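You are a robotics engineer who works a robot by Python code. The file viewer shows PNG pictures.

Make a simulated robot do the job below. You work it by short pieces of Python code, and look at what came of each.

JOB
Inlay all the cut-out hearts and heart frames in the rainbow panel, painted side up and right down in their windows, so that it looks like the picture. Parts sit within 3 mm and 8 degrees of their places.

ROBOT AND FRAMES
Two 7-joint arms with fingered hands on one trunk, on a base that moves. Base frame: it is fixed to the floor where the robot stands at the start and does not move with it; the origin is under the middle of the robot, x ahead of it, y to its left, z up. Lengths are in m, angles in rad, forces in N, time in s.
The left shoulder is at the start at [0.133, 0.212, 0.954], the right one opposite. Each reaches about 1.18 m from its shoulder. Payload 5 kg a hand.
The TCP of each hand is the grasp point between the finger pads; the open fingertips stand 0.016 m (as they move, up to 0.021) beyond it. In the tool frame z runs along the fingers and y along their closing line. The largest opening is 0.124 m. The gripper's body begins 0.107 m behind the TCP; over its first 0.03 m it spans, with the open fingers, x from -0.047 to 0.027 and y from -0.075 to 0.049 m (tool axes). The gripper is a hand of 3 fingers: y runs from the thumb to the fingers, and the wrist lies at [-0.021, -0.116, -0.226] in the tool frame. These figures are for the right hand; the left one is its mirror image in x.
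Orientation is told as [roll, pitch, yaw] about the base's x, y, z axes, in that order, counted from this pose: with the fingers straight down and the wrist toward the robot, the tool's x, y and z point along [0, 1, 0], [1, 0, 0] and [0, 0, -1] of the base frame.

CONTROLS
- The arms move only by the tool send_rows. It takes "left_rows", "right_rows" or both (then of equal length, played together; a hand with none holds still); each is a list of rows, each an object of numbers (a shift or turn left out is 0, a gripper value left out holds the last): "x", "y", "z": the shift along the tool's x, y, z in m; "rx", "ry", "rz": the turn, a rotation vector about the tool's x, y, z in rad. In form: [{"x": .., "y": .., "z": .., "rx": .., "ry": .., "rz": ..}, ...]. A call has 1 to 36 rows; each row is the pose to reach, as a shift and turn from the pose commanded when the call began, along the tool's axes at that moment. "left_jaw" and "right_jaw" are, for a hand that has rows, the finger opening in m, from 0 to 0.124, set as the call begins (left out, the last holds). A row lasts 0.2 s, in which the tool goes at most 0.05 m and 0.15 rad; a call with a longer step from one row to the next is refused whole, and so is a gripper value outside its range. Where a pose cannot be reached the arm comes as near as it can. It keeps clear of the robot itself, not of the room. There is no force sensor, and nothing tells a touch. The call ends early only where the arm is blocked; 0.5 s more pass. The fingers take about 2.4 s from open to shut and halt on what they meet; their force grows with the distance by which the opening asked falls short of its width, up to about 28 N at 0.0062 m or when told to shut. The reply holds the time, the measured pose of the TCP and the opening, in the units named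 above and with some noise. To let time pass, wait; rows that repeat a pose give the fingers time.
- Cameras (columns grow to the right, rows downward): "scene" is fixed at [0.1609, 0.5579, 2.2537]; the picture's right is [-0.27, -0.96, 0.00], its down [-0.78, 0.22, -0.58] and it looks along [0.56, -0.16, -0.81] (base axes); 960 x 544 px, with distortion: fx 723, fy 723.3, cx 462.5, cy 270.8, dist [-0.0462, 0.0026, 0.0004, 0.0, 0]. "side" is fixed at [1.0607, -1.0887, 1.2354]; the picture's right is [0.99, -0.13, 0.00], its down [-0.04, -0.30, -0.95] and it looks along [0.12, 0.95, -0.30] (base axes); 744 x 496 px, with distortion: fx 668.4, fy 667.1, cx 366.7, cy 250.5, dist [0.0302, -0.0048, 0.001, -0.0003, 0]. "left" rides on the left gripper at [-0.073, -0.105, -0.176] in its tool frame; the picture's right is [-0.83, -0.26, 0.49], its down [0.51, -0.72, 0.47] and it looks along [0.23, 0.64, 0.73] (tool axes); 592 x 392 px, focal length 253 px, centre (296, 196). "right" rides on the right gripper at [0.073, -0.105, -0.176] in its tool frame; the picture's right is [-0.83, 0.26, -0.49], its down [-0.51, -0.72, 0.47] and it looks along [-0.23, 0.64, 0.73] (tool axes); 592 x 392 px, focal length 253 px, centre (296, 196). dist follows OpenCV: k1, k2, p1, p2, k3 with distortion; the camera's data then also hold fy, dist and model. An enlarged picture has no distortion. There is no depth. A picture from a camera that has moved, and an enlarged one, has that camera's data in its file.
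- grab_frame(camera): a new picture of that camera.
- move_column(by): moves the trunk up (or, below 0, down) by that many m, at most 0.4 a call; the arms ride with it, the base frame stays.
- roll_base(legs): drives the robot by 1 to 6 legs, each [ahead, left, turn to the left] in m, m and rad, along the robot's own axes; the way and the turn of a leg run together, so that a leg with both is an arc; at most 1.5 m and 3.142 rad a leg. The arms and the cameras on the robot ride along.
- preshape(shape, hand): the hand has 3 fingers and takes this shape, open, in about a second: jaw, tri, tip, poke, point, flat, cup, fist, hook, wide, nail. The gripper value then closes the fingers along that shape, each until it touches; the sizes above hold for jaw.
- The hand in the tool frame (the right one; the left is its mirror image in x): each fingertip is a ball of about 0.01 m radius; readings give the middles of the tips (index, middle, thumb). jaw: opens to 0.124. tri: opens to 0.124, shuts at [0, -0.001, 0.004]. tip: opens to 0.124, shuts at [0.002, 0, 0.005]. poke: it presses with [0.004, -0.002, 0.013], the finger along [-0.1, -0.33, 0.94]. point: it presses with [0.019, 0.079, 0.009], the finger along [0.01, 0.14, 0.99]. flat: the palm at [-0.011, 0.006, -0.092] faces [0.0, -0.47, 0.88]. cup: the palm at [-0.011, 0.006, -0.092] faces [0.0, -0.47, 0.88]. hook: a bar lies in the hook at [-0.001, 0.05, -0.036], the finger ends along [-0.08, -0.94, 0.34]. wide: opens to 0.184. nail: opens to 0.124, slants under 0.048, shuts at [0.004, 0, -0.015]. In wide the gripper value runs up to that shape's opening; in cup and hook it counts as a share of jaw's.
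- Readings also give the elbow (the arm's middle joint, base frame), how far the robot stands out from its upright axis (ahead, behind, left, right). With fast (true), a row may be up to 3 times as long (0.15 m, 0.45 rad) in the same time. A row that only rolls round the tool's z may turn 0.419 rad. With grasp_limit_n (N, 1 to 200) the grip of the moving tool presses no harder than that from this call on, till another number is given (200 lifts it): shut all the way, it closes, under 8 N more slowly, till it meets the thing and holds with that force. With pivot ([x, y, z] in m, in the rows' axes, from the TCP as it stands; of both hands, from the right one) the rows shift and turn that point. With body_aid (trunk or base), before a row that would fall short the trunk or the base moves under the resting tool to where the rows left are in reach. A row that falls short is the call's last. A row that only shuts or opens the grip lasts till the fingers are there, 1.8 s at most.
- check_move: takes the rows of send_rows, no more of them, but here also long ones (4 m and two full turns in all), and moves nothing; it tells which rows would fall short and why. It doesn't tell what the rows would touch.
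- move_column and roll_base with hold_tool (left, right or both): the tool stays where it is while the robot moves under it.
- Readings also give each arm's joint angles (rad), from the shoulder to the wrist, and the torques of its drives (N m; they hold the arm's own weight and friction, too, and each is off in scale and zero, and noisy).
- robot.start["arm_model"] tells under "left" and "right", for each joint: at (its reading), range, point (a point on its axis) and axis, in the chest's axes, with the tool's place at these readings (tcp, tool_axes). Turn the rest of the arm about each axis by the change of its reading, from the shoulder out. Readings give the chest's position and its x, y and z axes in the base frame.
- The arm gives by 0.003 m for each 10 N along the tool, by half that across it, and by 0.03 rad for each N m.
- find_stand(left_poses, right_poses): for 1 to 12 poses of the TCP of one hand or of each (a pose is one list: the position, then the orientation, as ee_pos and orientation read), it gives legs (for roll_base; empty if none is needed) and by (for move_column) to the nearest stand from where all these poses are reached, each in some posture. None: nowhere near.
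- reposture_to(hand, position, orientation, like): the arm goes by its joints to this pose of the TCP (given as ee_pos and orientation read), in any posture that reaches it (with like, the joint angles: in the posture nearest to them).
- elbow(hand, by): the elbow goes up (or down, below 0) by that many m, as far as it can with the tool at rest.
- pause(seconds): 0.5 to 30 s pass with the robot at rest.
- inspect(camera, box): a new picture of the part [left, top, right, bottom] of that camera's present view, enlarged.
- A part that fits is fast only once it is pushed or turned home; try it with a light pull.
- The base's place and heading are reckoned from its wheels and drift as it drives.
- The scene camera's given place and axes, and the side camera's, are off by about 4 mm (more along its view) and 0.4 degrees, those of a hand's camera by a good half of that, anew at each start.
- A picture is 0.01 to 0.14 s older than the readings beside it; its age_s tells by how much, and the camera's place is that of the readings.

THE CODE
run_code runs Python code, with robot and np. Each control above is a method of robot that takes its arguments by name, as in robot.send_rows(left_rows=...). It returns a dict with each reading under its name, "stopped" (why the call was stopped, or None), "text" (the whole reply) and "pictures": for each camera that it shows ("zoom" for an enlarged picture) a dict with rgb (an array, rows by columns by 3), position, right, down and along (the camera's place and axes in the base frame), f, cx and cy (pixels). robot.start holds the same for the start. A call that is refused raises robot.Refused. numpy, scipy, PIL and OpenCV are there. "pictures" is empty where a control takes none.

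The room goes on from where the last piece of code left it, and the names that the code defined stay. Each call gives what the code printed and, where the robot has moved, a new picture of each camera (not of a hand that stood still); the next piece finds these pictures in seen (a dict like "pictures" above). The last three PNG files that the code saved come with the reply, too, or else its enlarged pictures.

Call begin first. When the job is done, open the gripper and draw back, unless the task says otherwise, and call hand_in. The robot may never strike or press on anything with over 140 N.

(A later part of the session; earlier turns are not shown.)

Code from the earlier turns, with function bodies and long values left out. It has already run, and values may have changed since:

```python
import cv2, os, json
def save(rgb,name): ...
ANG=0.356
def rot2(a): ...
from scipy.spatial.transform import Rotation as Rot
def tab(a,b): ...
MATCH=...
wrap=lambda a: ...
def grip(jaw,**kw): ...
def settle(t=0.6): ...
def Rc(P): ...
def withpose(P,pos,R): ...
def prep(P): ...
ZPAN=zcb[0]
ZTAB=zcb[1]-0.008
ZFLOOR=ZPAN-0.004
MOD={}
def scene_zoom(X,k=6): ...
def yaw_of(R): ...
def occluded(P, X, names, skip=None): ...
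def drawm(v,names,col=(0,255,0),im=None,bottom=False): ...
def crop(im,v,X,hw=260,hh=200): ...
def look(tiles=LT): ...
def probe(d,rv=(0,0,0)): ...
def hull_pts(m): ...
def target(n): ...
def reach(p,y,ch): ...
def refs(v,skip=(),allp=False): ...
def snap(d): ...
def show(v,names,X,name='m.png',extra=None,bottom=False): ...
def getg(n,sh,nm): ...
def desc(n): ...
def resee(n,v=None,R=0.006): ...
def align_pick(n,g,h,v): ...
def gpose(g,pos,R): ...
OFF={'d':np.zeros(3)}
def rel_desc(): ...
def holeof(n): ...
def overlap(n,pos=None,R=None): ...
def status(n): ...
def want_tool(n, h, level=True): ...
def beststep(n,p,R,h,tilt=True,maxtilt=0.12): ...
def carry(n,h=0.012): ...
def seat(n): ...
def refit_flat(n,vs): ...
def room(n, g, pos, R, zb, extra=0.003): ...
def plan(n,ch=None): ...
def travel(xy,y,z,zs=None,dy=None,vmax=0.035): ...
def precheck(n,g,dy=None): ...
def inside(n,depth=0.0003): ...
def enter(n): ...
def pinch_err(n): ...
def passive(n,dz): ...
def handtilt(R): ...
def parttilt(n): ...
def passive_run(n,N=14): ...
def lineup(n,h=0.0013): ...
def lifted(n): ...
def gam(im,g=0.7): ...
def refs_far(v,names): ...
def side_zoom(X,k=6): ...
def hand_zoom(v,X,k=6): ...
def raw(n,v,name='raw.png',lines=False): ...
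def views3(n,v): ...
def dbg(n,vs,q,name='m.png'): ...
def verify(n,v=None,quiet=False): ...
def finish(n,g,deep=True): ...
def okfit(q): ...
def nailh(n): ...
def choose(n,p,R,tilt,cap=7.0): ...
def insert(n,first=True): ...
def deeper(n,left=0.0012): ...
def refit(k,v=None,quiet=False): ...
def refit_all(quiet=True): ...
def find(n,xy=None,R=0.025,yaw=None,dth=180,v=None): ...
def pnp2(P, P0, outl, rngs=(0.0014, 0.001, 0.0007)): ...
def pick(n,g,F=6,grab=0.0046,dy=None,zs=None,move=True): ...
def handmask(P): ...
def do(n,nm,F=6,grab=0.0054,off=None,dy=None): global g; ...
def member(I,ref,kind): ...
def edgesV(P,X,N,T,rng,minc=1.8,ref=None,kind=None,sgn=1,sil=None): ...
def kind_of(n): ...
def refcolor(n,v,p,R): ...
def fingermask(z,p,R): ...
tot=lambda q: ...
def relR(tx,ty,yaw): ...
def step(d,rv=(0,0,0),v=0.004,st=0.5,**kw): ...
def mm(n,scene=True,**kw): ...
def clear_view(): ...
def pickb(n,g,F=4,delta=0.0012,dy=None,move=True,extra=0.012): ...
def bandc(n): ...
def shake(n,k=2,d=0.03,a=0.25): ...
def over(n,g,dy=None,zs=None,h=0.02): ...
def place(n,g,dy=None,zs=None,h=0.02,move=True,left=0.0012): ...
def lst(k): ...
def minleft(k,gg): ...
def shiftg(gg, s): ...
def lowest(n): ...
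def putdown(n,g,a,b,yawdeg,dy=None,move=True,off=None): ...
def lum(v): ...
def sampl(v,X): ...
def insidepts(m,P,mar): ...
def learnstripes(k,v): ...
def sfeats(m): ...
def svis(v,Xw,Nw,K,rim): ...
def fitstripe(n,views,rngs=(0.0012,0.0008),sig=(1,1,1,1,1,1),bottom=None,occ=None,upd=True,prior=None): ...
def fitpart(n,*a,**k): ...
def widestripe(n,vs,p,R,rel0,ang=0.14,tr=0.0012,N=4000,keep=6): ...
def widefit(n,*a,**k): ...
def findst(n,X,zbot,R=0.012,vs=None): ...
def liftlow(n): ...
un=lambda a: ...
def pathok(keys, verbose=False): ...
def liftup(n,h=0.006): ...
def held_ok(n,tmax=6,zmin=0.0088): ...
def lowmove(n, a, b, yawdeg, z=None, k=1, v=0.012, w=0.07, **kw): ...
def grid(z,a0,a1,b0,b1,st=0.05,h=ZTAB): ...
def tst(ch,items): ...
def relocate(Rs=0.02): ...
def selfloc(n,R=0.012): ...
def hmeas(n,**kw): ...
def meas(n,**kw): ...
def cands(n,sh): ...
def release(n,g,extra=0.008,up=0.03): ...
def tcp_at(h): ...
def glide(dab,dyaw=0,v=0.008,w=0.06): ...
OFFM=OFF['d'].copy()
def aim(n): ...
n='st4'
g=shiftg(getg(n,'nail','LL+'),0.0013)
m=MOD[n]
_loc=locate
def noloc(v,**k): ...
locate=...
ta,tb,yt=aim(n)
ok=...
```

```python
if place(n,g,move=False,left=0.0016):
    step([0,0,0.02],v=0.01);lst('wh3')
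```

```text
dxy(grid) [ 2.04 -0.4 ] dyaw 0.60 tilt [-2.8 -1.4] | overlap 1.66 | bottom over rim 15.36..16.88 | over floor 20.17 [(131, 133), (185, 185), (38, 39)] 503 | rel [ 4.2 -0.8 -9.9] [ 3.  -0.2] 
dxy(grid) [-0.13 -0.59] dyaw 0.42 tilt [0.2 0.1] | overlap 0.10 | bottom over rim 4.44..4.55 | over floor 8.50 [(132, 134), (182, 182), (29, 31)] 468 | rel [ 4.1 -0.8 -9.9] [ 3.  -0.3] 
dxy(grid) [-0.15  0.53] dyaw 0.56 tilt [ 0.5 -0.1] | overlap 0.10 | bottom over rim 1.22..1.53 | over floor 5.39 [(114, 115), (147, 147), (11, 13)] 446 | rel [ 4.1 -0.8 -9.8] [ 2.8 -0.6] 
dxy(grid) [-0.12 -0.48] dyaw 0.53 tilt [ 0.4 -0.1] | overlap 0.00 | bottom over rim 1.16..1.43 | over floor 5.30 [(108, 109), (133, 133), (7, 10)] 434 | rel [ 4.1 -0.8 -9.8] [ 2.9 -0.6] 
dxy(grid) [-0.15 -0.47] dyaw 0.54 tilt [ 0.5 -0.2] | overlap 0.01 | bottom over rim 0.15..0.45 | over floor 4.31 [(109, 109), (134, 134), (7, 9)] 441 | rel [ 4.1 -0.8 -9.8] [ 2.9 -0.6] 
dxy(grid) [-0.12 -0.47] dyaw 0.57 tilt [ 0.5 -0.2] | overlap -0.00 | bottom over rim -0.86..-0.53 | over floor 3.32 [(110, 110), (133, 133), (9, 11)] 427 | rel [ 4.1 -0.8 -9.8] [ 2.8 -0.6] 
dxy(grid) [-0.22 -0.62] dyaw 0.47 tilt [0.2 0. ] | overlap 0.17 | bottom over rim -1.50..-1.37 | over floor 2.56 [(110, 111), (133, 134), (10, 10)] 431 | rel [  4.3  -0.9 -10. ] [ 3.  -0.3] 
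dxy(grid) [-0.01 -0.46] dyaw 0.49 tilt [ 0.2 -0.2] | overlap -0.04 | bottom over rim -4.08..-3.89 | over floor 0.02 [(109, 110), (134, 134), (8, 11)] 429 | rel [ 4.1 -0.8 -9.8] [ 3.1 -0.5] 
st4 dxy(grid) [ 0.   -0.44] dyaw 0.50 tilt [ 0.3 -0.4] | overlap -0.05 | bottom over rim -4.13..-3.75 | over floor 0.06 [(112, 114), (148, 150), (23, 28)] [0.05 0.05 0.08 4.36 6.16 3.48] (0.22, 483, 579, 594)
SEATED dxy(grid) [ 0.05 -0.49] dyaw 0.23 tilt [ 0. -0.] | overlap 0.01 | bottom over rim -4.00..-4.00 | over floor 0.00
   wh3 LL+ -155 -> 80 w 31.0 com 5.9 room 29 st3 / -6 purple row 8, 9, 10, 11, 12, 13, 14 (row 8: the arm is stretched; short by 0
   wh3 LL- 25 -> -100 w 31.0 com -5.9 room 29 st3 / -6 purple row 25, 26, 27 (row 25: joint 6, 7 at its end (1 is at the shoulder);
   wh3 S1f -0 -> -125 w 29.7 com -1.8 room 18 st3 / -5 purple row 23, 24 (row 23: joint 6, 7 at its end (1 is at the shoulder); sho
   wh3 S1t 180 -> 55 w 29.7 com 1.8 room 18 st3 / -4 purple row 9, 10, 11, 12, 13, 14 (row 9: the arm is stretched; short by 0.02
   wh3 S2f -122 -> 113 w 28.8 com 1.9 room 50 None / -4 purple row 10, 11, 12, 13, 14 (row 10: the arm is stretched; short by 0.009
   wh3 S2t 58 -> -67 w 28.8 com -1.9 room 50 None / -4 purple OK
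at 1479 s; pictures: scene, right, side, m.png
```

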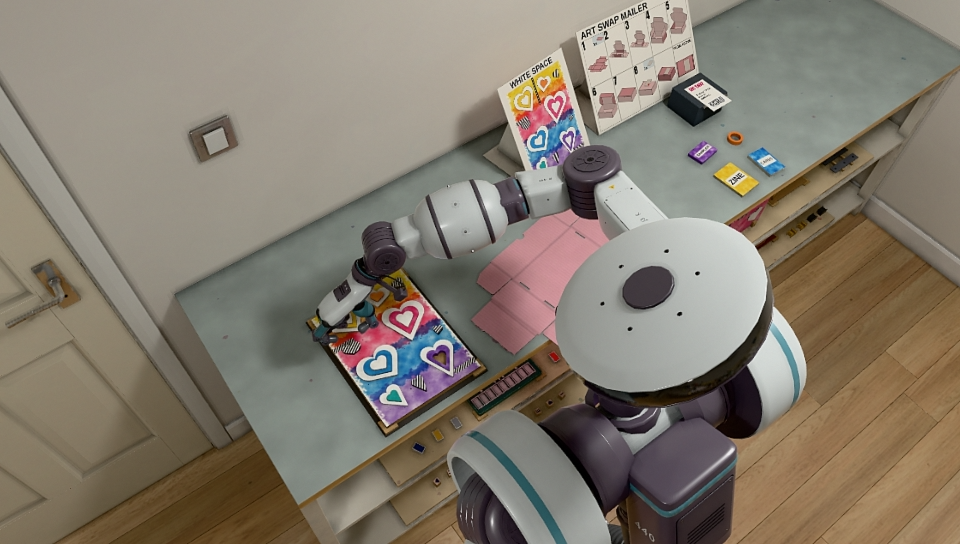

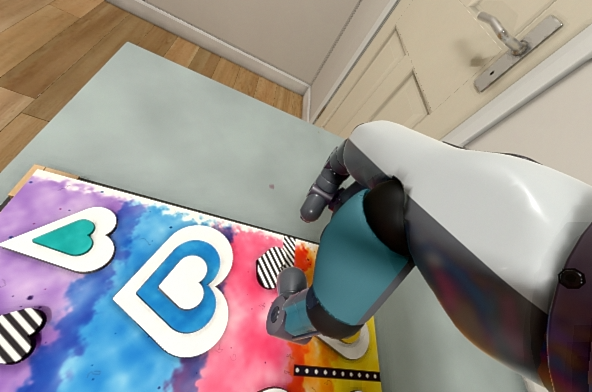

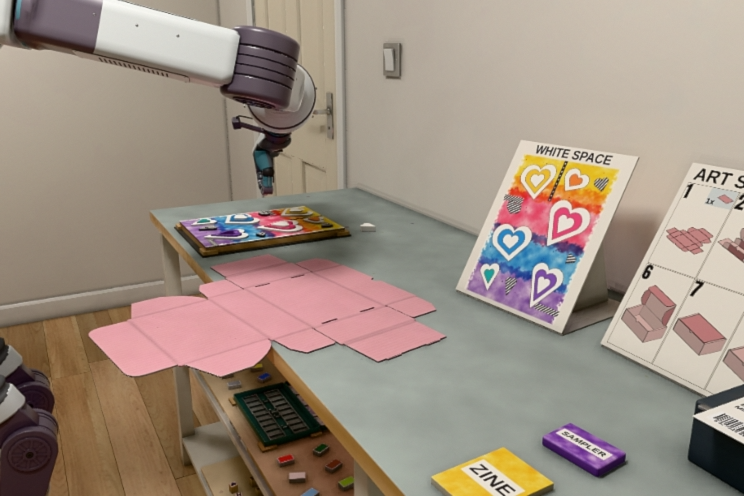

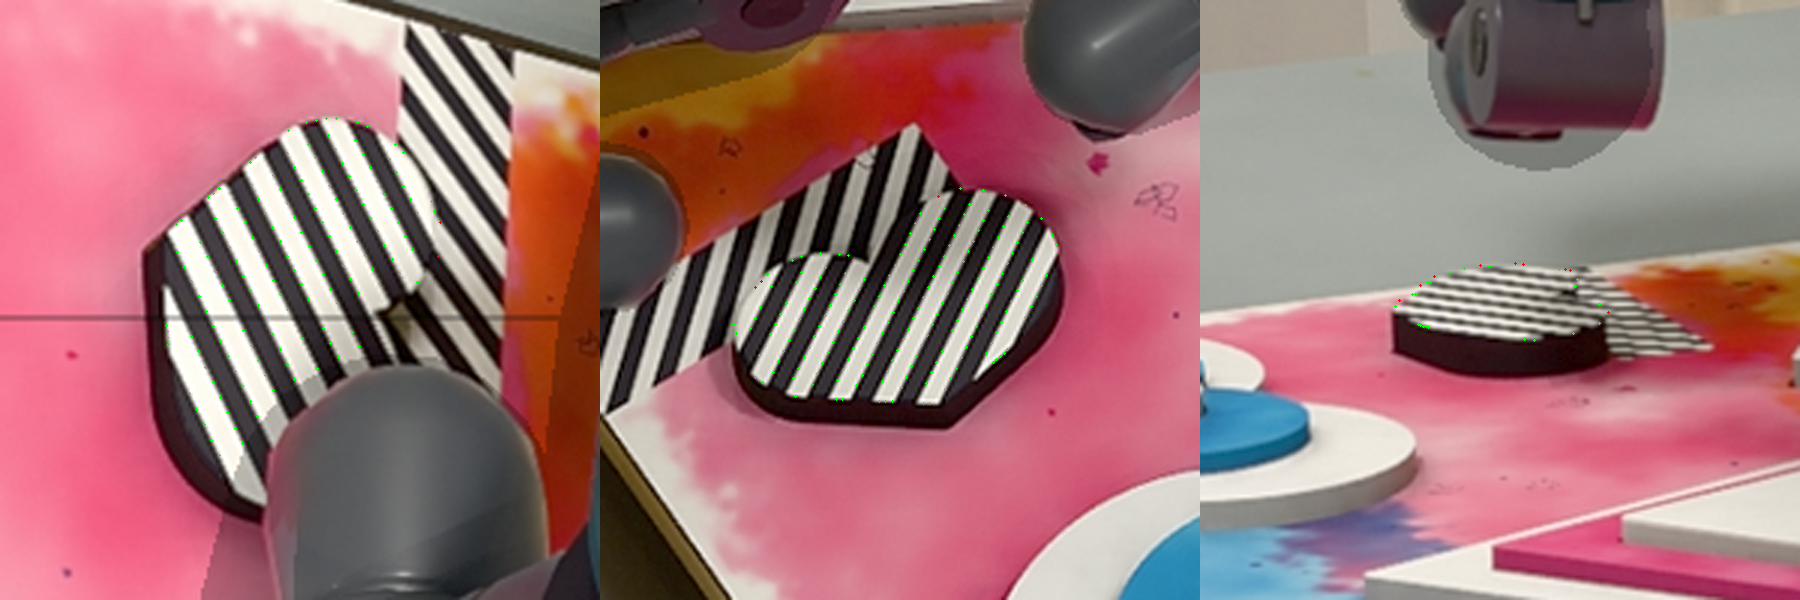

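```python
n='wh3';g=getg(n,'nail','S2t');OFF['d']=OFFM+[-0.001,0,0]
pick(n,g,F=7,grab=0.0058)
if held_ok(n,zmin=0.008):
    step([0,0,0.002],v=0.002)
    ok=lowmove(n,0.45,0.58,58,zmin=0.008,v=0.008) and lowmove(n,0.30,0.59,-20,zmin=0.008,v=0.008,k=2)
    if ok: putdown(n,g,0,0,0,move=False)
```

```text
seen (0.17, 704, 812, 820) ([(78, 94), (114, 140), (109, 118)], array([ 0. , -0. , -3.9])) [-5.5  6.8  0.5]
over (0.18, 661, 761, 782) [-0.2  0.   4.2] [-5.5  6.8  0.7]
grab depth 5.8
grip 0.022 of 0.0288
pos [1258.46  466.8 ] top-tab 13.53 tilt [-0.65  0.07] yaw 142.96 [(42, 65), (76, 105), (32, 32)] rel [  2.34  -3.3  -10.25] tilt(tool) [ 0.84 -0.03] yaw 24.67
pos [1257.92  466.26] top-tab 18.73 tilt [-2.36 -0.5 ] yaw 144.16 [(42, 63), (93, 102), (22, 42)] rel [ 2.61 -3.83 -9.96] tilt(tool) [ 2.37 -0.92] yaw 23.48 0.0217
   hold: tilt 2.5 top at pinch -9.97 ok
[0.451  0.5781] bottom 7.1 [(35, 66), (86, 109), (38, 52)] 337 rel [  2.94  -4.01 -10.62] tilt(tool) [ 2.66 -0.7 ] yaw 24.25 0.0208
   hold: tilt 2.8 top at pinch -10.62 ok
[0.3748 0.5838] bottom 5.5 [(35, 59), (55, 77), (46, 48)] 234 rel [ 3.51 -4.03 -9.84] tilt(tool) [ 4.01 -1.05] yaw 21.24 0.0198
   hold: tilt 4.1 top at pinch -9.88 ok
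[0.3018 0.5895] bottom 4.0 [(48, 68), (32, 44), (75, 103)] 108 rel [ 3.33 -3.63 -8.8 ] tilt(tool) [6.59 0.81] yaw 18.40 0.0192
   hold: tilt 6.7 top at pinch -8.67 WEAK
at 1507 s; pictures: scene, right, side, pick.png, m.png
```

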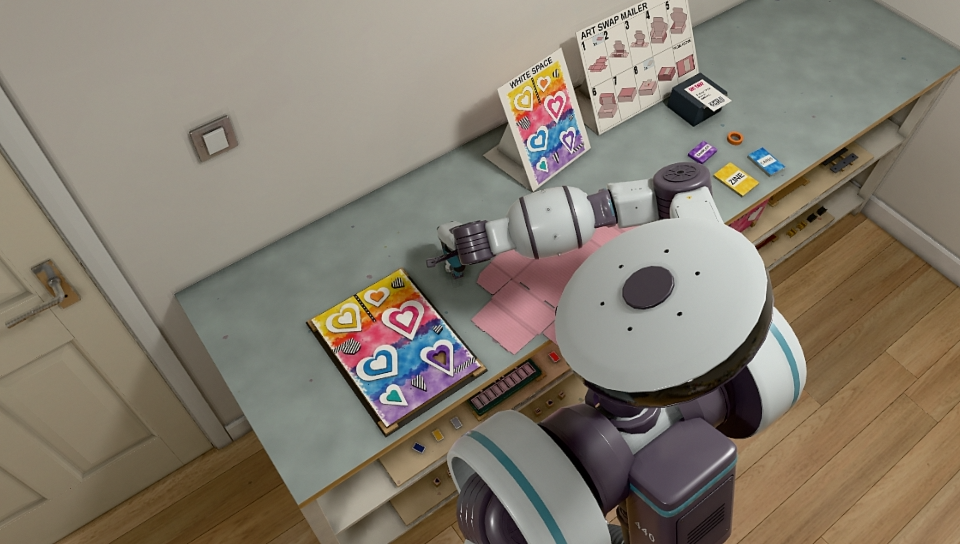

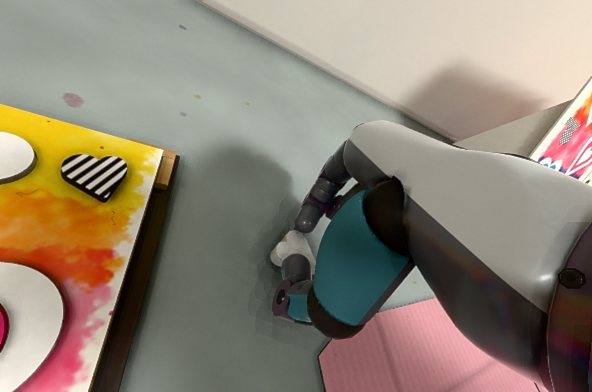

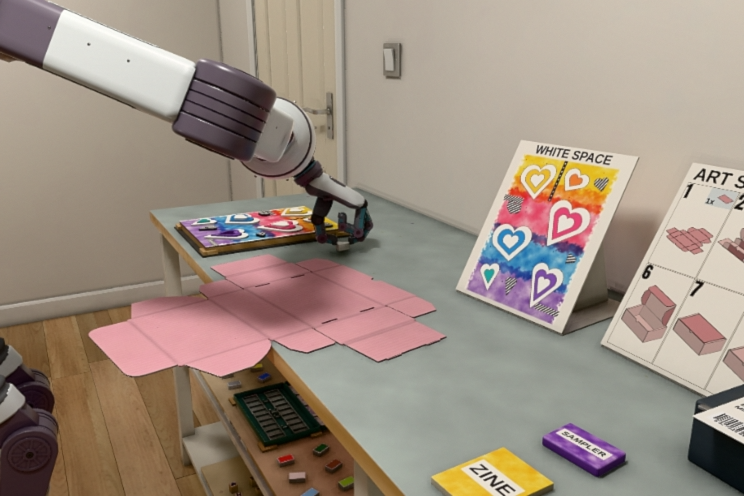

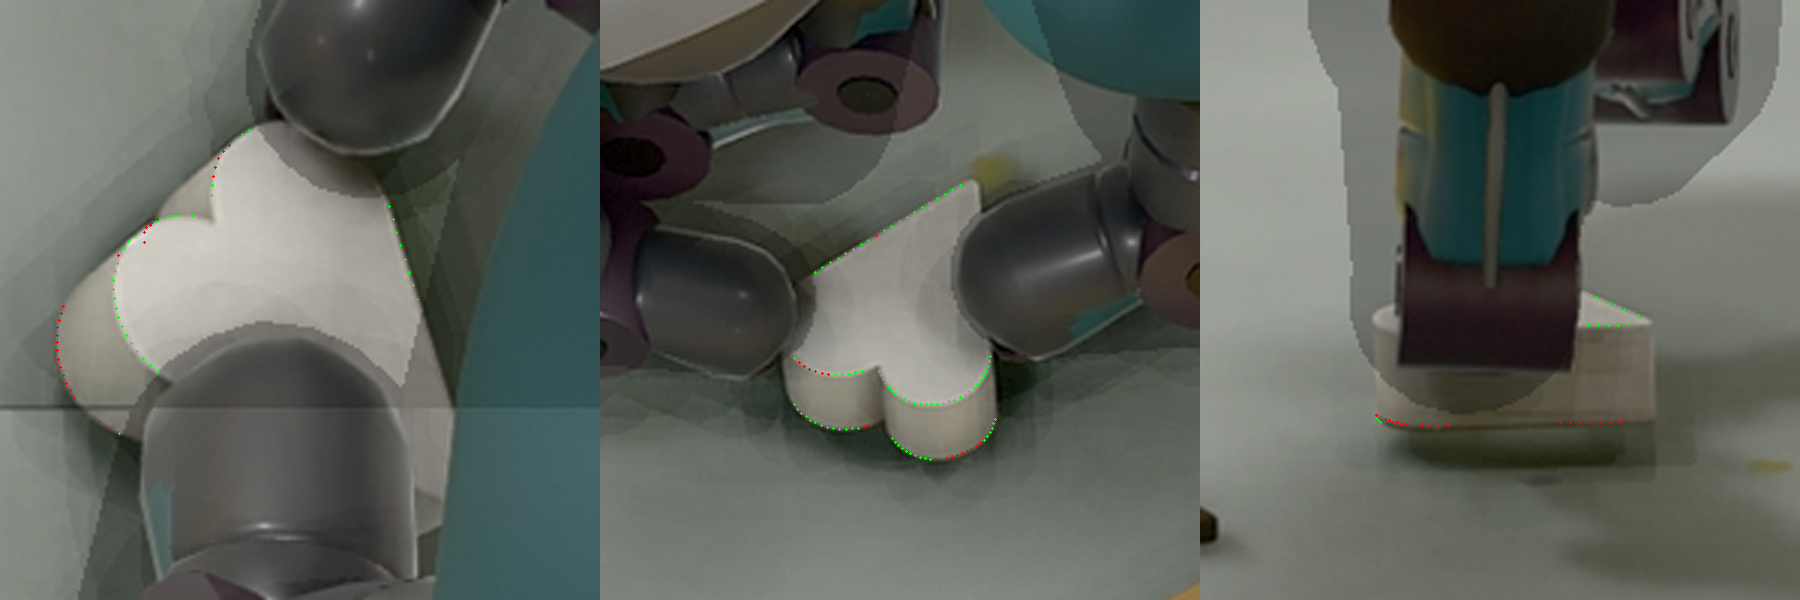

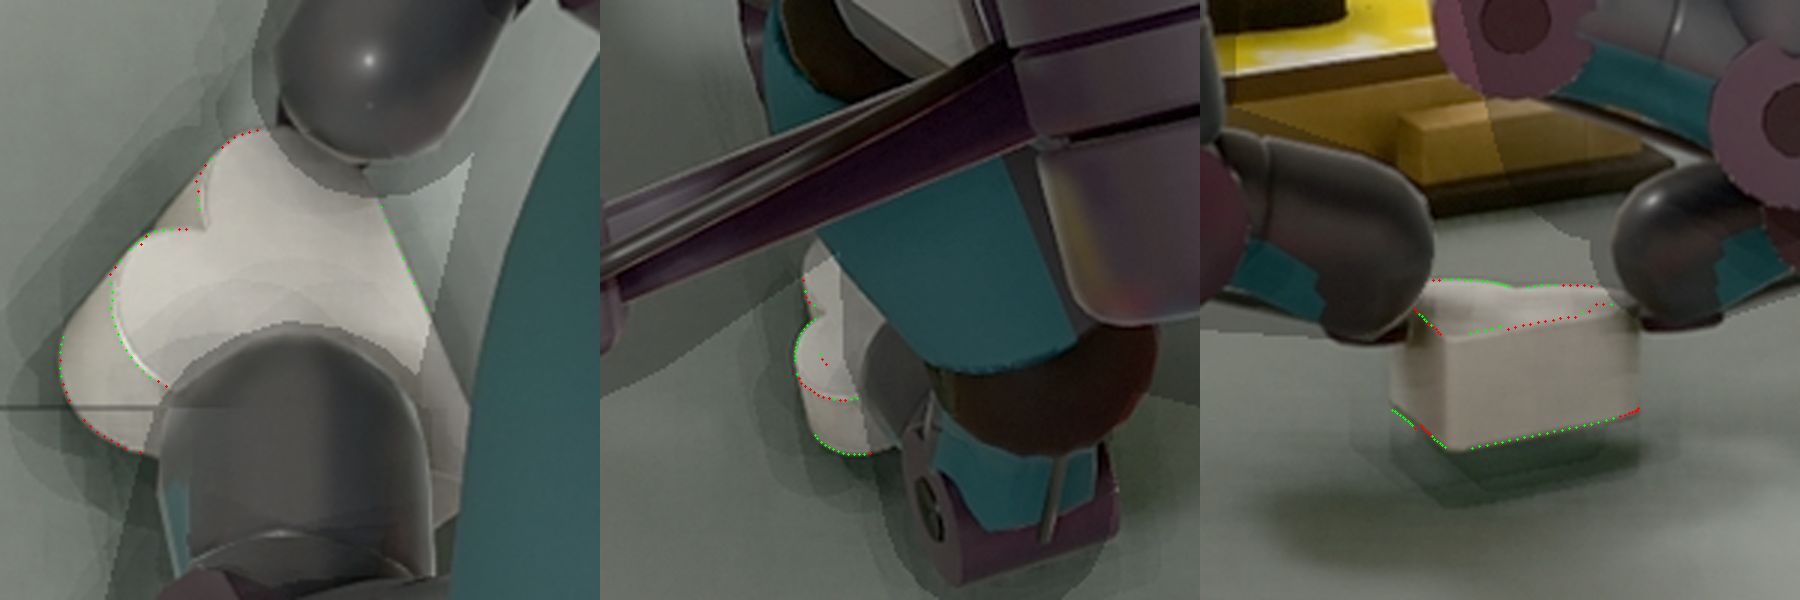

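```python
putdown(n,g,0,0,0,move=False)
g=shiftg(getg(n,'nail','S1t'),0.0015)
if precheck(n,g):
    pick(n,g,F=7,grab=0.0058,zs=0.85)
    if held_ok(n,zmin=0.008):
        step([0,0,0.003],v=0.002);ta,tb,yt=aim(n);ok=lowmove(n,0.13,0.57,yt,zmin=0.008,v=0.008,k=2)
```

```text
pos [1182.08  305.08] top-tab 19.83 tilt [0.61 6.77] yaw 72.29 [(48, 68), (30, 43), (68, 103)] (0.18, 108, 141, 149) bottom 4.0..8.2 rel [ 3.35 -3.61 -8.81] tilt(tool) [6.58 1.03] yaw 18.23
down pos [1181.23  304.58] top-tab 13.99 tilt [-0.  0.] yaw 71.35 [(58, 103), (35, 69), (24, 129)]
wh3 S1t OK
seen (0.17, 1488, 1608, 1639) ([(86, 87), (65, 113), (81, 146)], array([ -0.2,  -0.1, -10.2])) [-5.   8.2  1.1]
over (0.16, 1545, 1676, 1702) [-0.1 -0.7  4.3] [-5.1  7.8  0.6]
grab depth 5.7
grip 0.0228 of 0.0297
pos [1181.63  303.77] top-tab 13.58 tilt [ 0.33 -0.24] yaw 70.51 [(42, 46), (56, 60), (74, 74)] rel [  3.34  -3.6  -10.16] tilt(tool) [ 0.05 -0.28] yaw 148.74
pos [1182.27  303.57] top-tab 18.95 tilt [-2.5 -2.2] yaw 71.57 [(38, 48), (49, 60), (72, 88)] rel [  3.    -3.89 -10.23] tilt(tool) [3.48 0.02] yaw 147.67 0.023
   hold: tilt 3.5 top at pinch -10.17 ok
[0.2168 0.5805] bottom 5.8 [(42, 48), (81, 82), (34, 42)] 1620 rel [ 3.4  -3.96 -9.84] tilt(tool) [ 4.11 -0.49] yaw 148.79 0.0229
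   hold: tilt 4.1 top at pinch -9.83 ok
[0.1322 0.5697] bottom 5.1 [(41, 46), (79, 92), (27, 48)] 1743 rel [ 3.46 -4.12 -9.74] tilt(tool) [ 4.39 -1.59] yaw 147.39 0.0229
   hold: tilt 4.7 top at pinch -9.81 ok
at 1538 s; pictures: scene, right, side, pick.png, m.png
```

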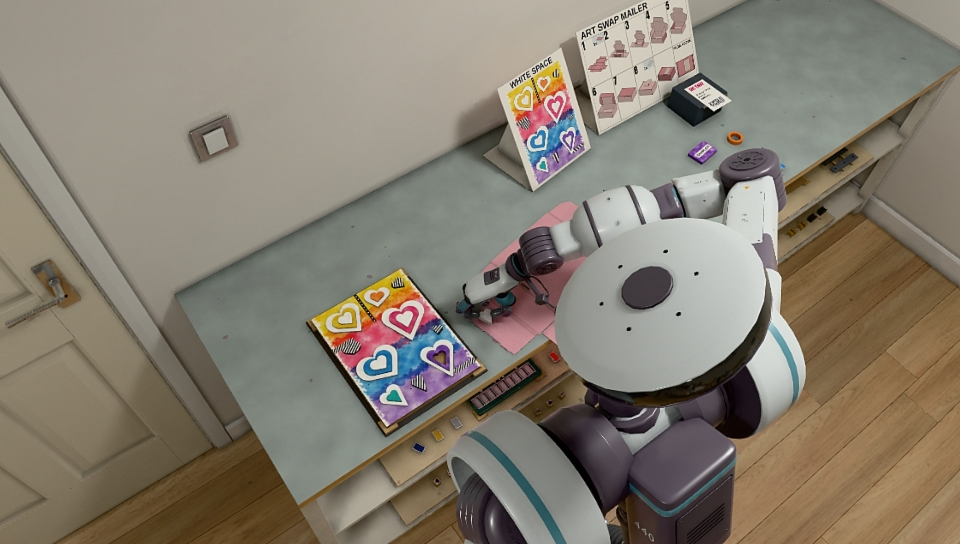

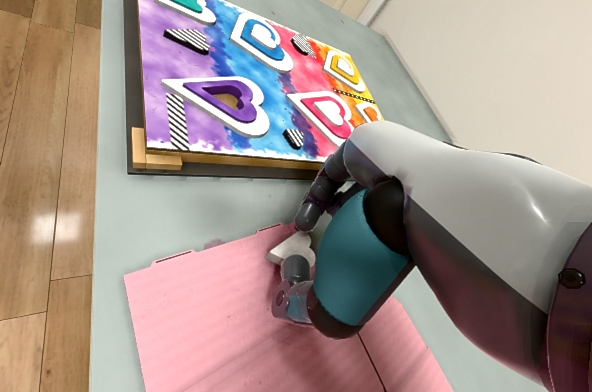

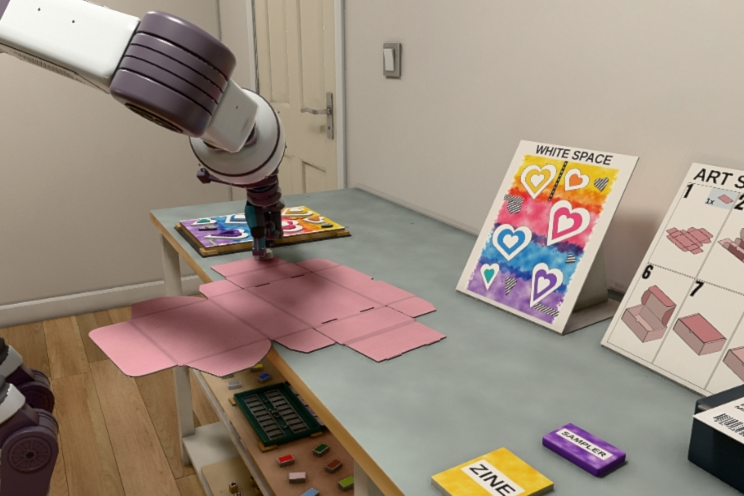

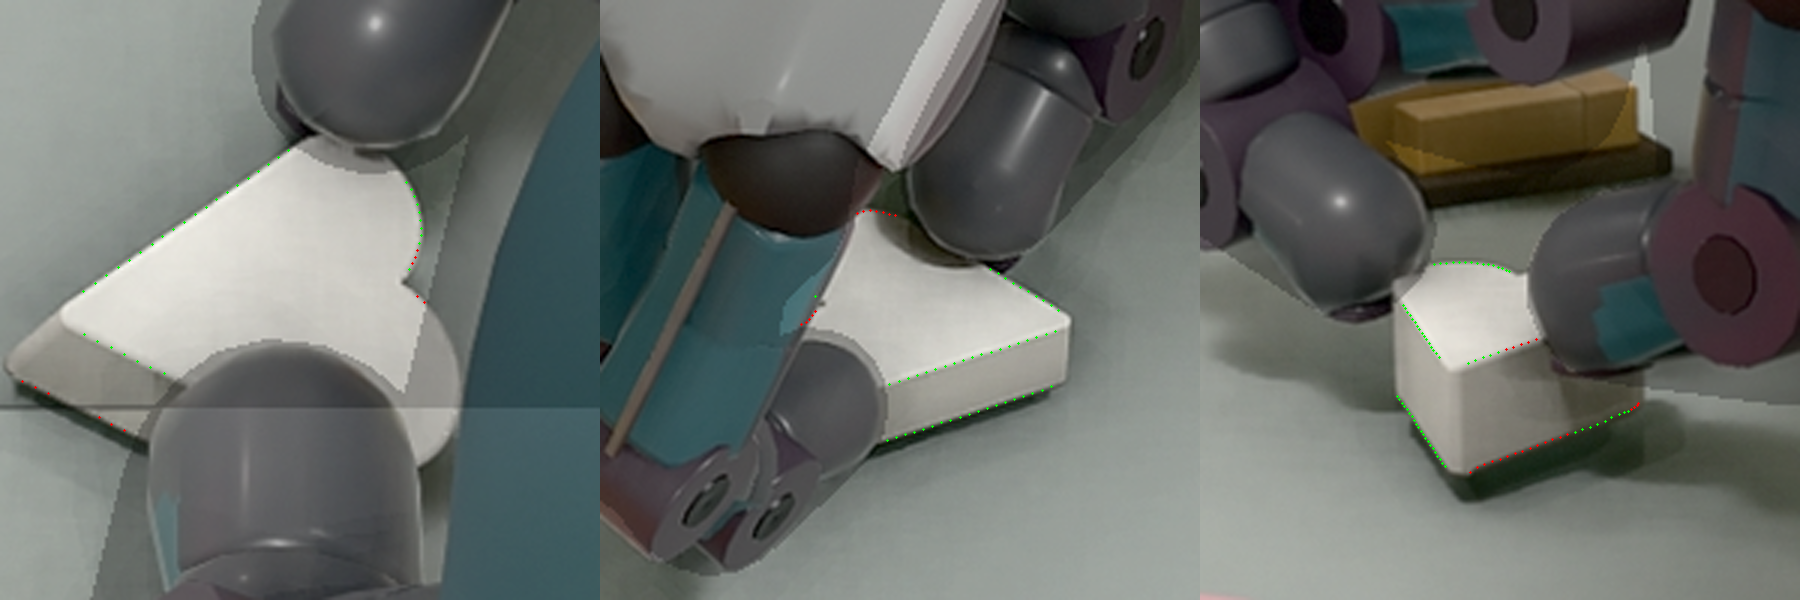

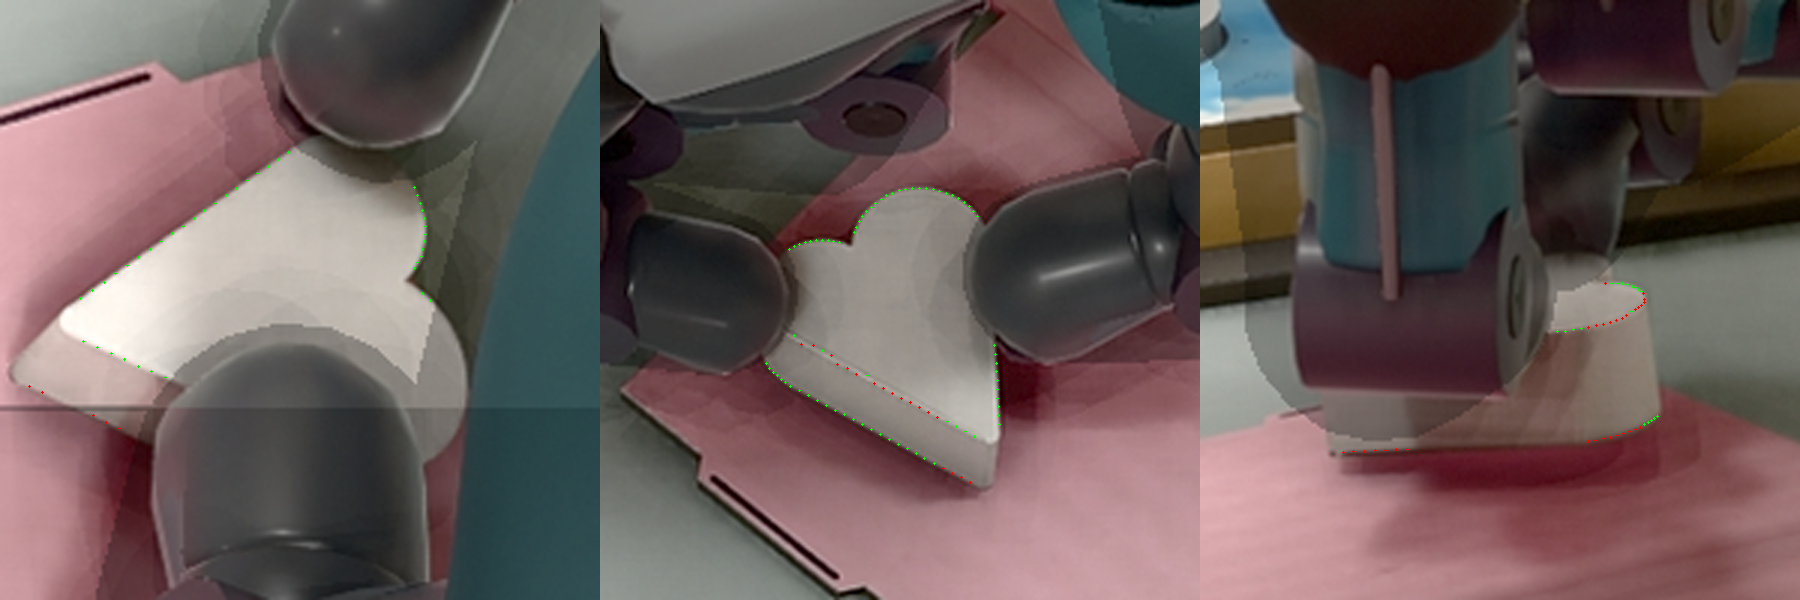

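```python
step([0,0,0.0354-lowest(n)[0]],v=0.003);ta,tb,yt=aim(n);ok=lowmove(n,ta,tb,yt,zmin=0.008,v=0.007,k=2,tmax=9)
if ok: place(n,g,move=False)
```

```text
[0.1165 0.4943] bottom 34.7 [(40, 47), (84, 93), (54, 62)] 1120 rel [ 3.52 -4.23 -9.99] tilt(tool) [ 4.2  -1.63] yaw 147.17 0.0229
   hold: tilt 4.5 top at pinch -10.07 ok
[0.1016 0.419 ] bottom 35.0 [(42, 47), (75, 90), (41, 61)] 670 rel [  3.57  -4.27 -10.01] tilt(tool) [ 4.06 -1.64] yaw 147.22 0.0229
   hold: tilt 4.4 top at pinch -10.10 ok
dxy(grid) [2.39 0.14] dyaw 0.48 tilt [-4.4 -1.7] | overlap 1.88 | bottom over rim 8.09..10.95 | over floor 20.64 [(45, 47), (76, 90), (43, 60)] 656 | rel [ 3.6 -4.2 -9.9] [ 4.2 -1.8] 
refit purple [(32, 39), (145, 151), (45, 46)] [-0.05 -0.06 -3.77]
dxy(grid) [0.27 0.4 ] dyaw 0.03 tilt [-0.1  0.2] | overlap 0.02 | bottom over rim 4.97..5.06 | over floor 15.99 [(41, 47), (69, 81), (50, 63)] 626 | rel [ 3.6 -4.2 -9.7] [ 4.  -1.6] 
dxy(grid) [0.34 0.4 ] dyaw -0.07 tilt [-0.5 -0.2] | overlap 0.07 | bottom over rim 0.46..0.77 | over floor 11.61 [(45, 47), (71, 81), (30, 46)] 605 | rel [ 3.5 -4.1 -9.6] [ 4.4 -2. ] 
dxy(grid) [0.5  0.58] dyaw 0.06 tilt [-0.9 -0.4] | overlap 0.30 | bottom over rim -1.00..-0.39 | over floor 10.31 [(41, 41), (47, 54), (24, 26)] 617 | rel [ 3.4 -3.9 -9.4] [ 4.9 -2.2] 
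dxy(grid) [-0.53 -0.48] dyaw 0.13 tilt [-0.9 -0.2] | overlap 0.06 | bottom over rim -0.97..-0.41 | over floor 10.30 [(41, 41), (45, 55), (23, 26)] 595 | rel [ 3.4 -4.  -9.4] [ 4.9 -1.9] 
dxy(grid) [-0.57 -0.47] dyaw 0.27 tilt [-0.8 -0.2] | overlap 0.09 | bottom over rim -1.96..-1.48 | over floor 9.27 [(41, 41), (44, 55), (22, 25)] 573 | rel [ 3.4 -4.1 -9.5] [ 4.7 -1.9] 
dxy(grid) [-0.54 -0.5 ] dyaw 0.30 tilt [-1.1 -0.1] | overlap 0.13 | bottom over rim -8.28..-7.59 | over floor 3.05 [(41, 41), (49, 55), (24, 25)] 559 | rel [ 3.4 -4.  -9.4] [ 5.1 -1.8] 
wh3 dxy(grid) [-0.49 -0.54] dyaw 0.34 tilt [ 0.1 -0.4] | overlap 0.18 | bottom over rim -11.18..-10.97 | over floor -0.11 [(58, 58), (68, 72), (93, 93)] [0.04 0.03 0.03 2.2  2.36 2.71] (0.2, 621, 749, 757)
SEATED dxy(grid) [-0.51 -0.69] dyaw 0.35 tilt [ 0. -0.] | overlap 0.33 | bottom over rim -10.98..-10.98 | over floor -0.01
at 1561 s; pictures: scene, right, side, m.png
```

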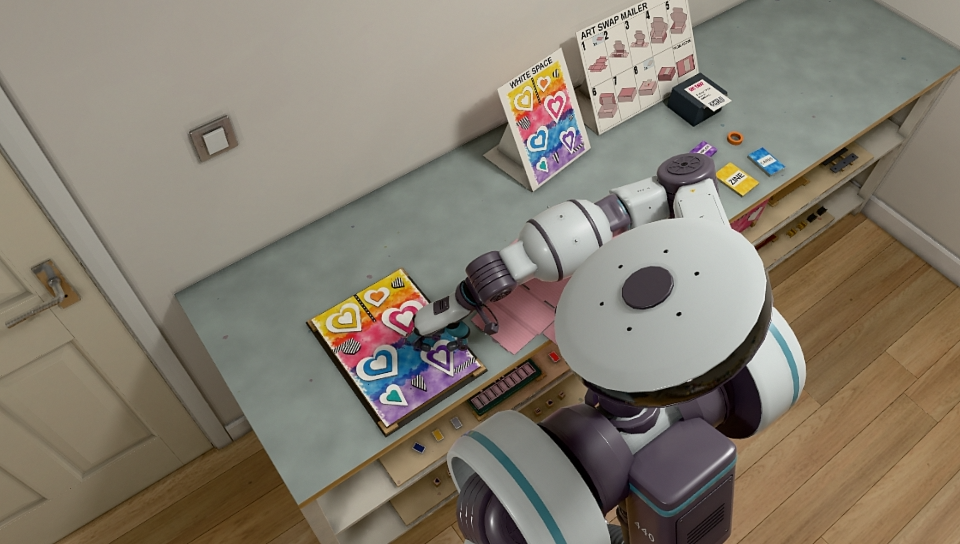

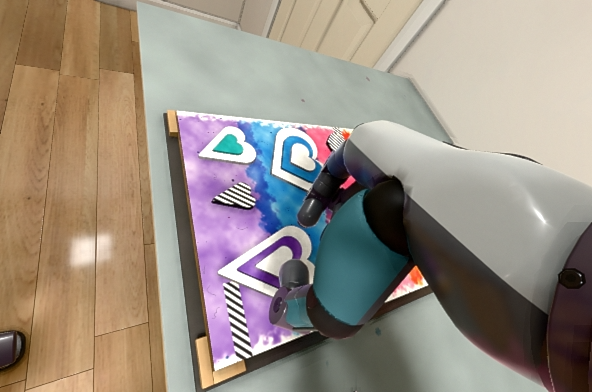

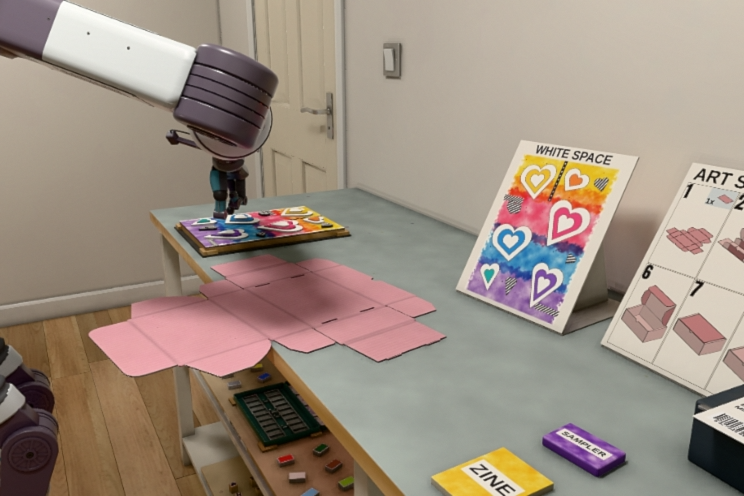

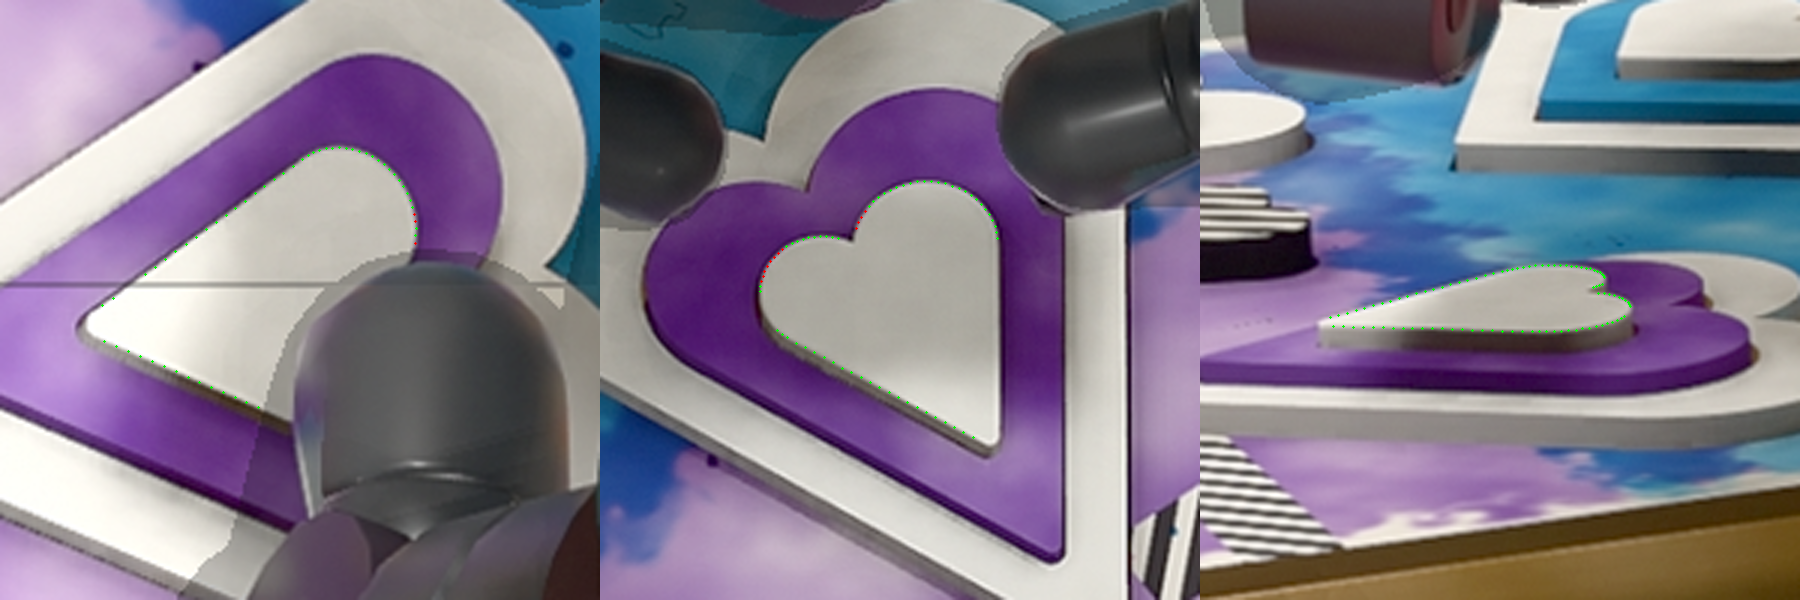

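```python
step([0,0,0.04],v=0.015);travel(tab(0.16,0.68),ANG+np.radians(65),0.95,zs=0.95);grip(0.1);settle(1.0)
def nominal(k):
    par=MOD[MATCH[k]];pp,pR=(par['pos'],par['R']) if par['win'] else nominal(MATCH[k]);x=MOD[k]['_rel'];y=yaw_of(pR)
    return np.r_[pp[:2]+rot2(y)@x[:2],ZFLOOR+MOD[k]['th']],Rot.from_euler('z',y+x[2]).as_matrix()
learnstripes('st2',scene_zoom(MOD['st2']['pos']))
for k in MATCH:
    m=MOD[k];vs=[scene_zoom(m['pos']),side_zoom(m['pos'])];q=fitpart(k,vs,(0.0014,0.001,0.0007),(0.003,0.003,0.004,0.1,0.1,0.08),upd=False);pn,Rn=nominal(k)
    print('%-8s off %.2f mm  turn %5.2f deg  over floor %5.2f mm  tilt %.2f deg'%(k,np.linalg.norm((q['pos']-pn)[:2])*1000,np.degrees(wrap(yaw_of(q['R'])-yaw_of(Rn))),(q['pos'][2]-pn[2])*1000,np.degrees(np.arccos(min(1,q['R'][2,2])))),q['good'])
C=np.r_[tab(0.2,0.36),ZPAN];a=scene_zoom(C,3);b=scene_zoom(np.r_[tab(0.46,1.03),0.93],3)
save(np.hstack([crop(a['rgb'],a,C,320,272),crop(b['rgb'],b,np.r_[tab(0.46,1.03),0.93],220,272)]),'final.png');z=side_zoom(C,4);save(cv2.resize(z['rgb'],None,fx=2,fy=2,interpolation=cv2.INTER_CUBIC)[250:750],'side.png')
```

```text
st2 stripes ang 50.6 period 5.38 phase 1.66 amp 87 duty -0.18 rms 5.2
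Fa       off 0.56 mm  turn  0.32 deg  over floor  0.03 mm  tilt 0.07 deg [(76, 76), (112, 120)]
Fb       off 0.31 mm  turn  0.83 deg  over floor  0.01 mm  tilt 0.05 deg [(73, 73), (117, 124)]
Fc       off 0.64 mm  turn  0.18 deg  over floor  0.04 mm  tilt 0.11 deg [(74, 74), (109, 109)]
Fd       off 0.68 mm  turn  0.07 deg  over floor  0.12 mm  tilt 0.11 deg [(81, 81), (127, 128)]
Forange  off 0.44 mm  turn -0.49 deg  over floor -0.00 mm  tilt 0.15 deg [(93, 93), (129, 135)]
Fteal    off 0.54 mm  turn  0.20 deg  over floor -0.08 mm  tilt 0.04 deg [(94, 94), (111, 123)]
st1      off 0.50 mm  turn -0.14 deg  over floor  0.05 mm  tilt 1.22 deg [(68, 68), (21, 25)]
st2      off 0.41 mm  turn  0.81 deg  over floor -1.17 mm  tilt 0.55 deg [(141, 141), (37, 37)]
st3      off 0.60 mm  turn  0.06 deg  over floor  0.03 mm  tilt 1.04 deg [(118, 119), (25, 27)]
st4      off 0.61 mm  turn -0.19 deg  over floor -0.85 mm  tilt 1.17 deg [(147, 150), (26, 35)]
yellow   off 0.97 mm  turn  0.87 deg  over floor -0.16 mm  tilt 0.12 deg [(72, 73), (54, 54)]
blue     off 0.63 mm  turn  0.84 deg  over floor -0.09 mm  tilt 0.05 deg [(70, 72), (91, 91)]
purple   off 1.08 mm  turn  0.01 deg  over floor -0.16 mm  tilt 0.07 deg [(64, 71), (75, 77)]
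pink     off 0.64 mm  turn -0.63 deg  over floor -0.13 mm  tilt 0.04 deg [(66, 67), (75, 79)]
orange   off 0.55 mm  turn -0.64 deg  over floor -0.26 mm  tilt 0.42 deg [(85, 88), (93, 94)]
teal     off 0.40 mm  turn  0.47 deg  over floor -0.16 mm  tilt 0.17 deg [(86, 92), (92, 93)]
wh1      off 0.72 mm  turn  0.23 deg  over floor -0.21 mm  tilt 0.40 deg [(72, 72), (94, 94)]
wh2      off 0.78 mm  turn  0.86 deg  over floor -0.14 mm  tilt 0.47 deg [(74, 74), (44, 53)]
wh3      off 1.46 mm  turn  0.51 deg  over floor -0.15 mm  tilt 0.40 deg [(72, 72), (86, 92)]
wh4      off 0.53 mm  turn -1.45 deg  over floor -0.15 mm  tilt 0.32 deg [(69, 69), (94, 94)]
at 1571 s; pictures: scene, right, side, final.png, side.png
```

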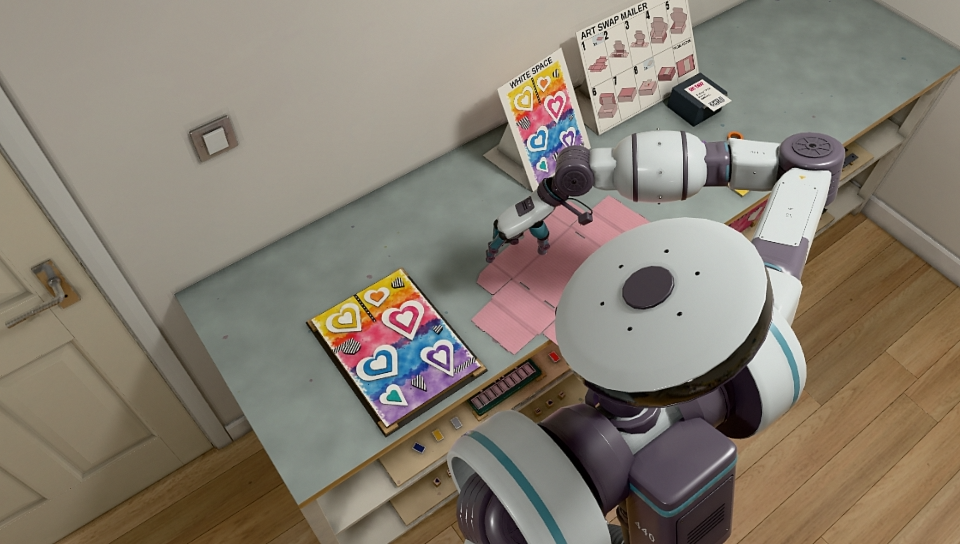

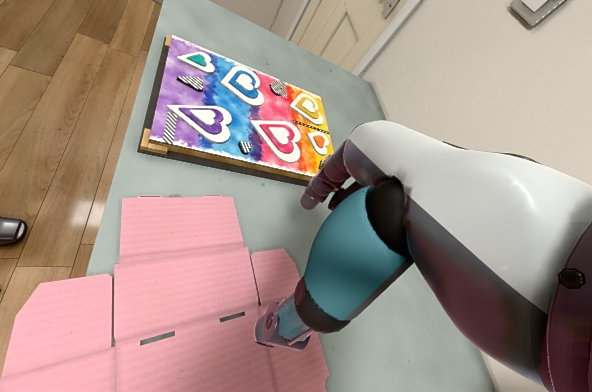

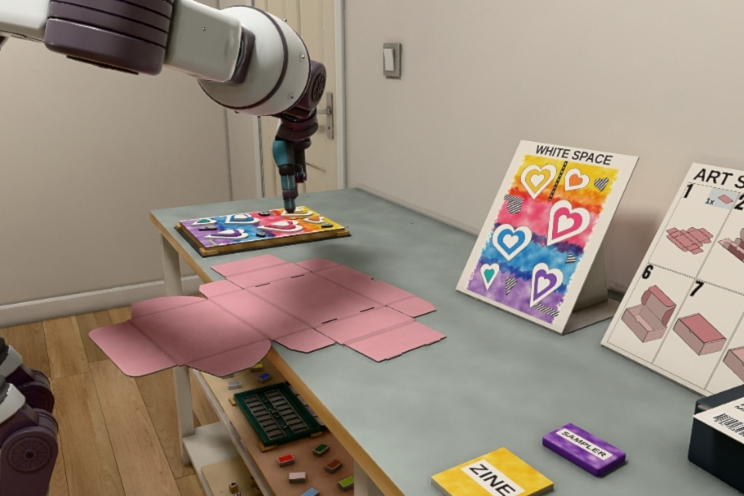

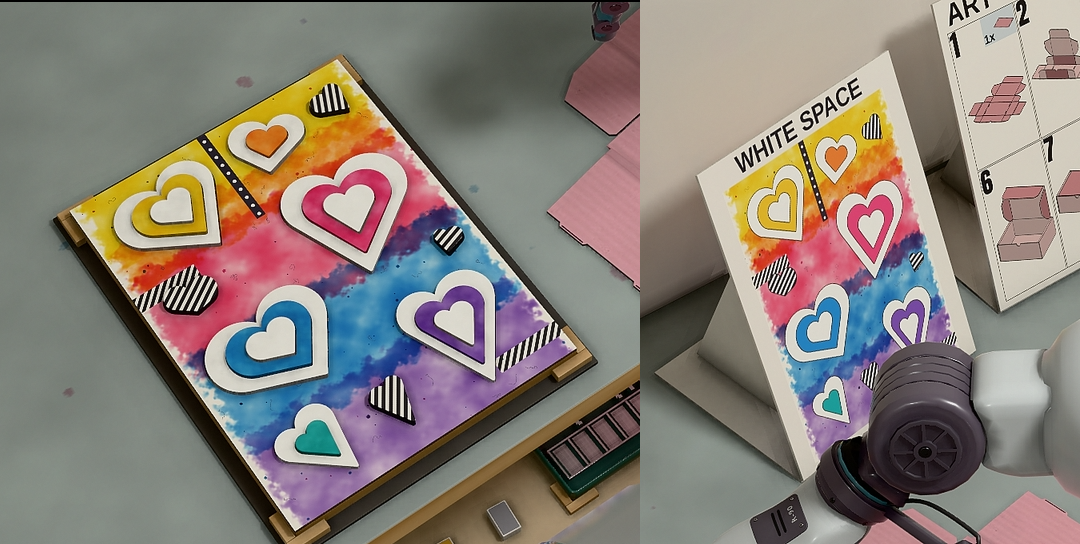

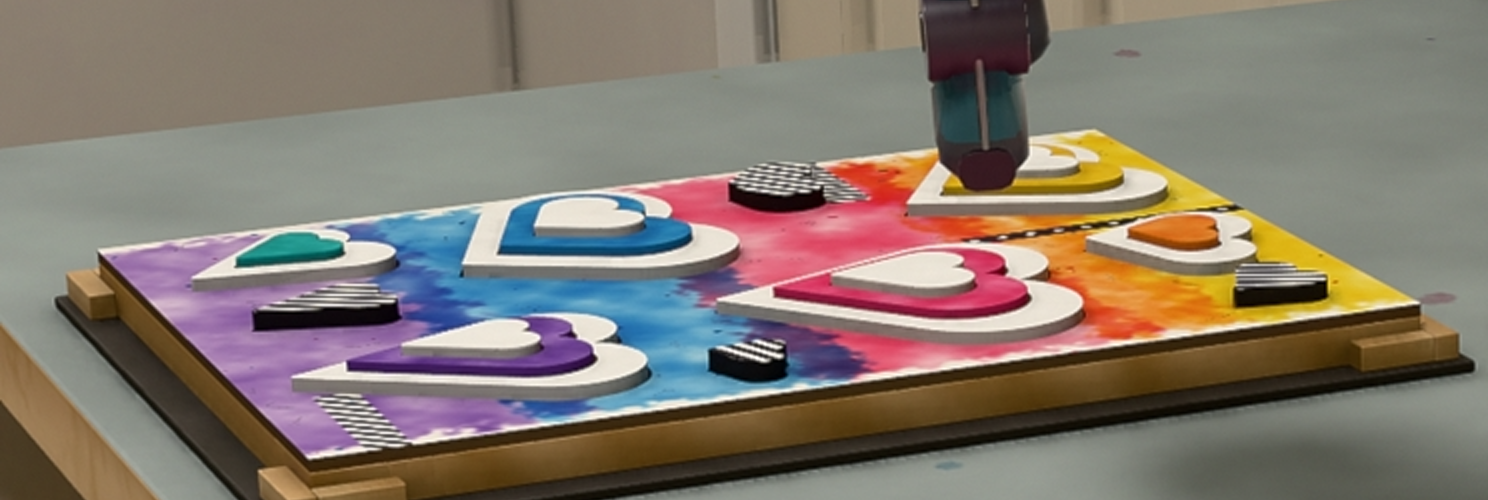

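```python
v=locate(look());print(v['fit'])
for k in ['st1','st2','st3','st4']:
    m=MOD[k];q=fitpart(k,[v,scene_zoom(m['pos']),side_zoom(m['pos'])],(0.0008,0.0006),(0.003,0.003,0.004,0.1,0.1,0.08),upd=False)
    print(k,'over floor %.2f mm tilt %.2f'%((q['pos'][2]-m['th']-ZFLOOR)*1000,np.degrees(np.arccos(min(1,q['R'][2,2])))),q['good'])
travel(tab(0.10,0.72),ANG+np.radians(65),1.0,zs=1.0);r=settle(2.0);print(r['right_ee_pos'],r['right_grip_width'],r['left_grip_width'])
```

```text
(0.17, 1825, 2013, 2044)
st1 over floor 0.10 mm tilt 1.17 [(70, 70), (68, 68), (22, 25)]
st2 over floor 0.13 mm tilt 1.43 [(45, 45), (139, 139), (39, 43)]
st3 over floor 0.03 mm tilt 1.08 [(0, 0), (119, 119), (26, 28)]
st4 over floor 0.05 mm tilt 0.95 [(35, 35), (147, 149), (24, 29)]
[1.0379, 0.1129, 1.0017] 0.0996 0.1237
at 1577 s; pictures: scene, right, side, 6229_zoom.png, 6230_zoom.png, 6231_zoom.png
```

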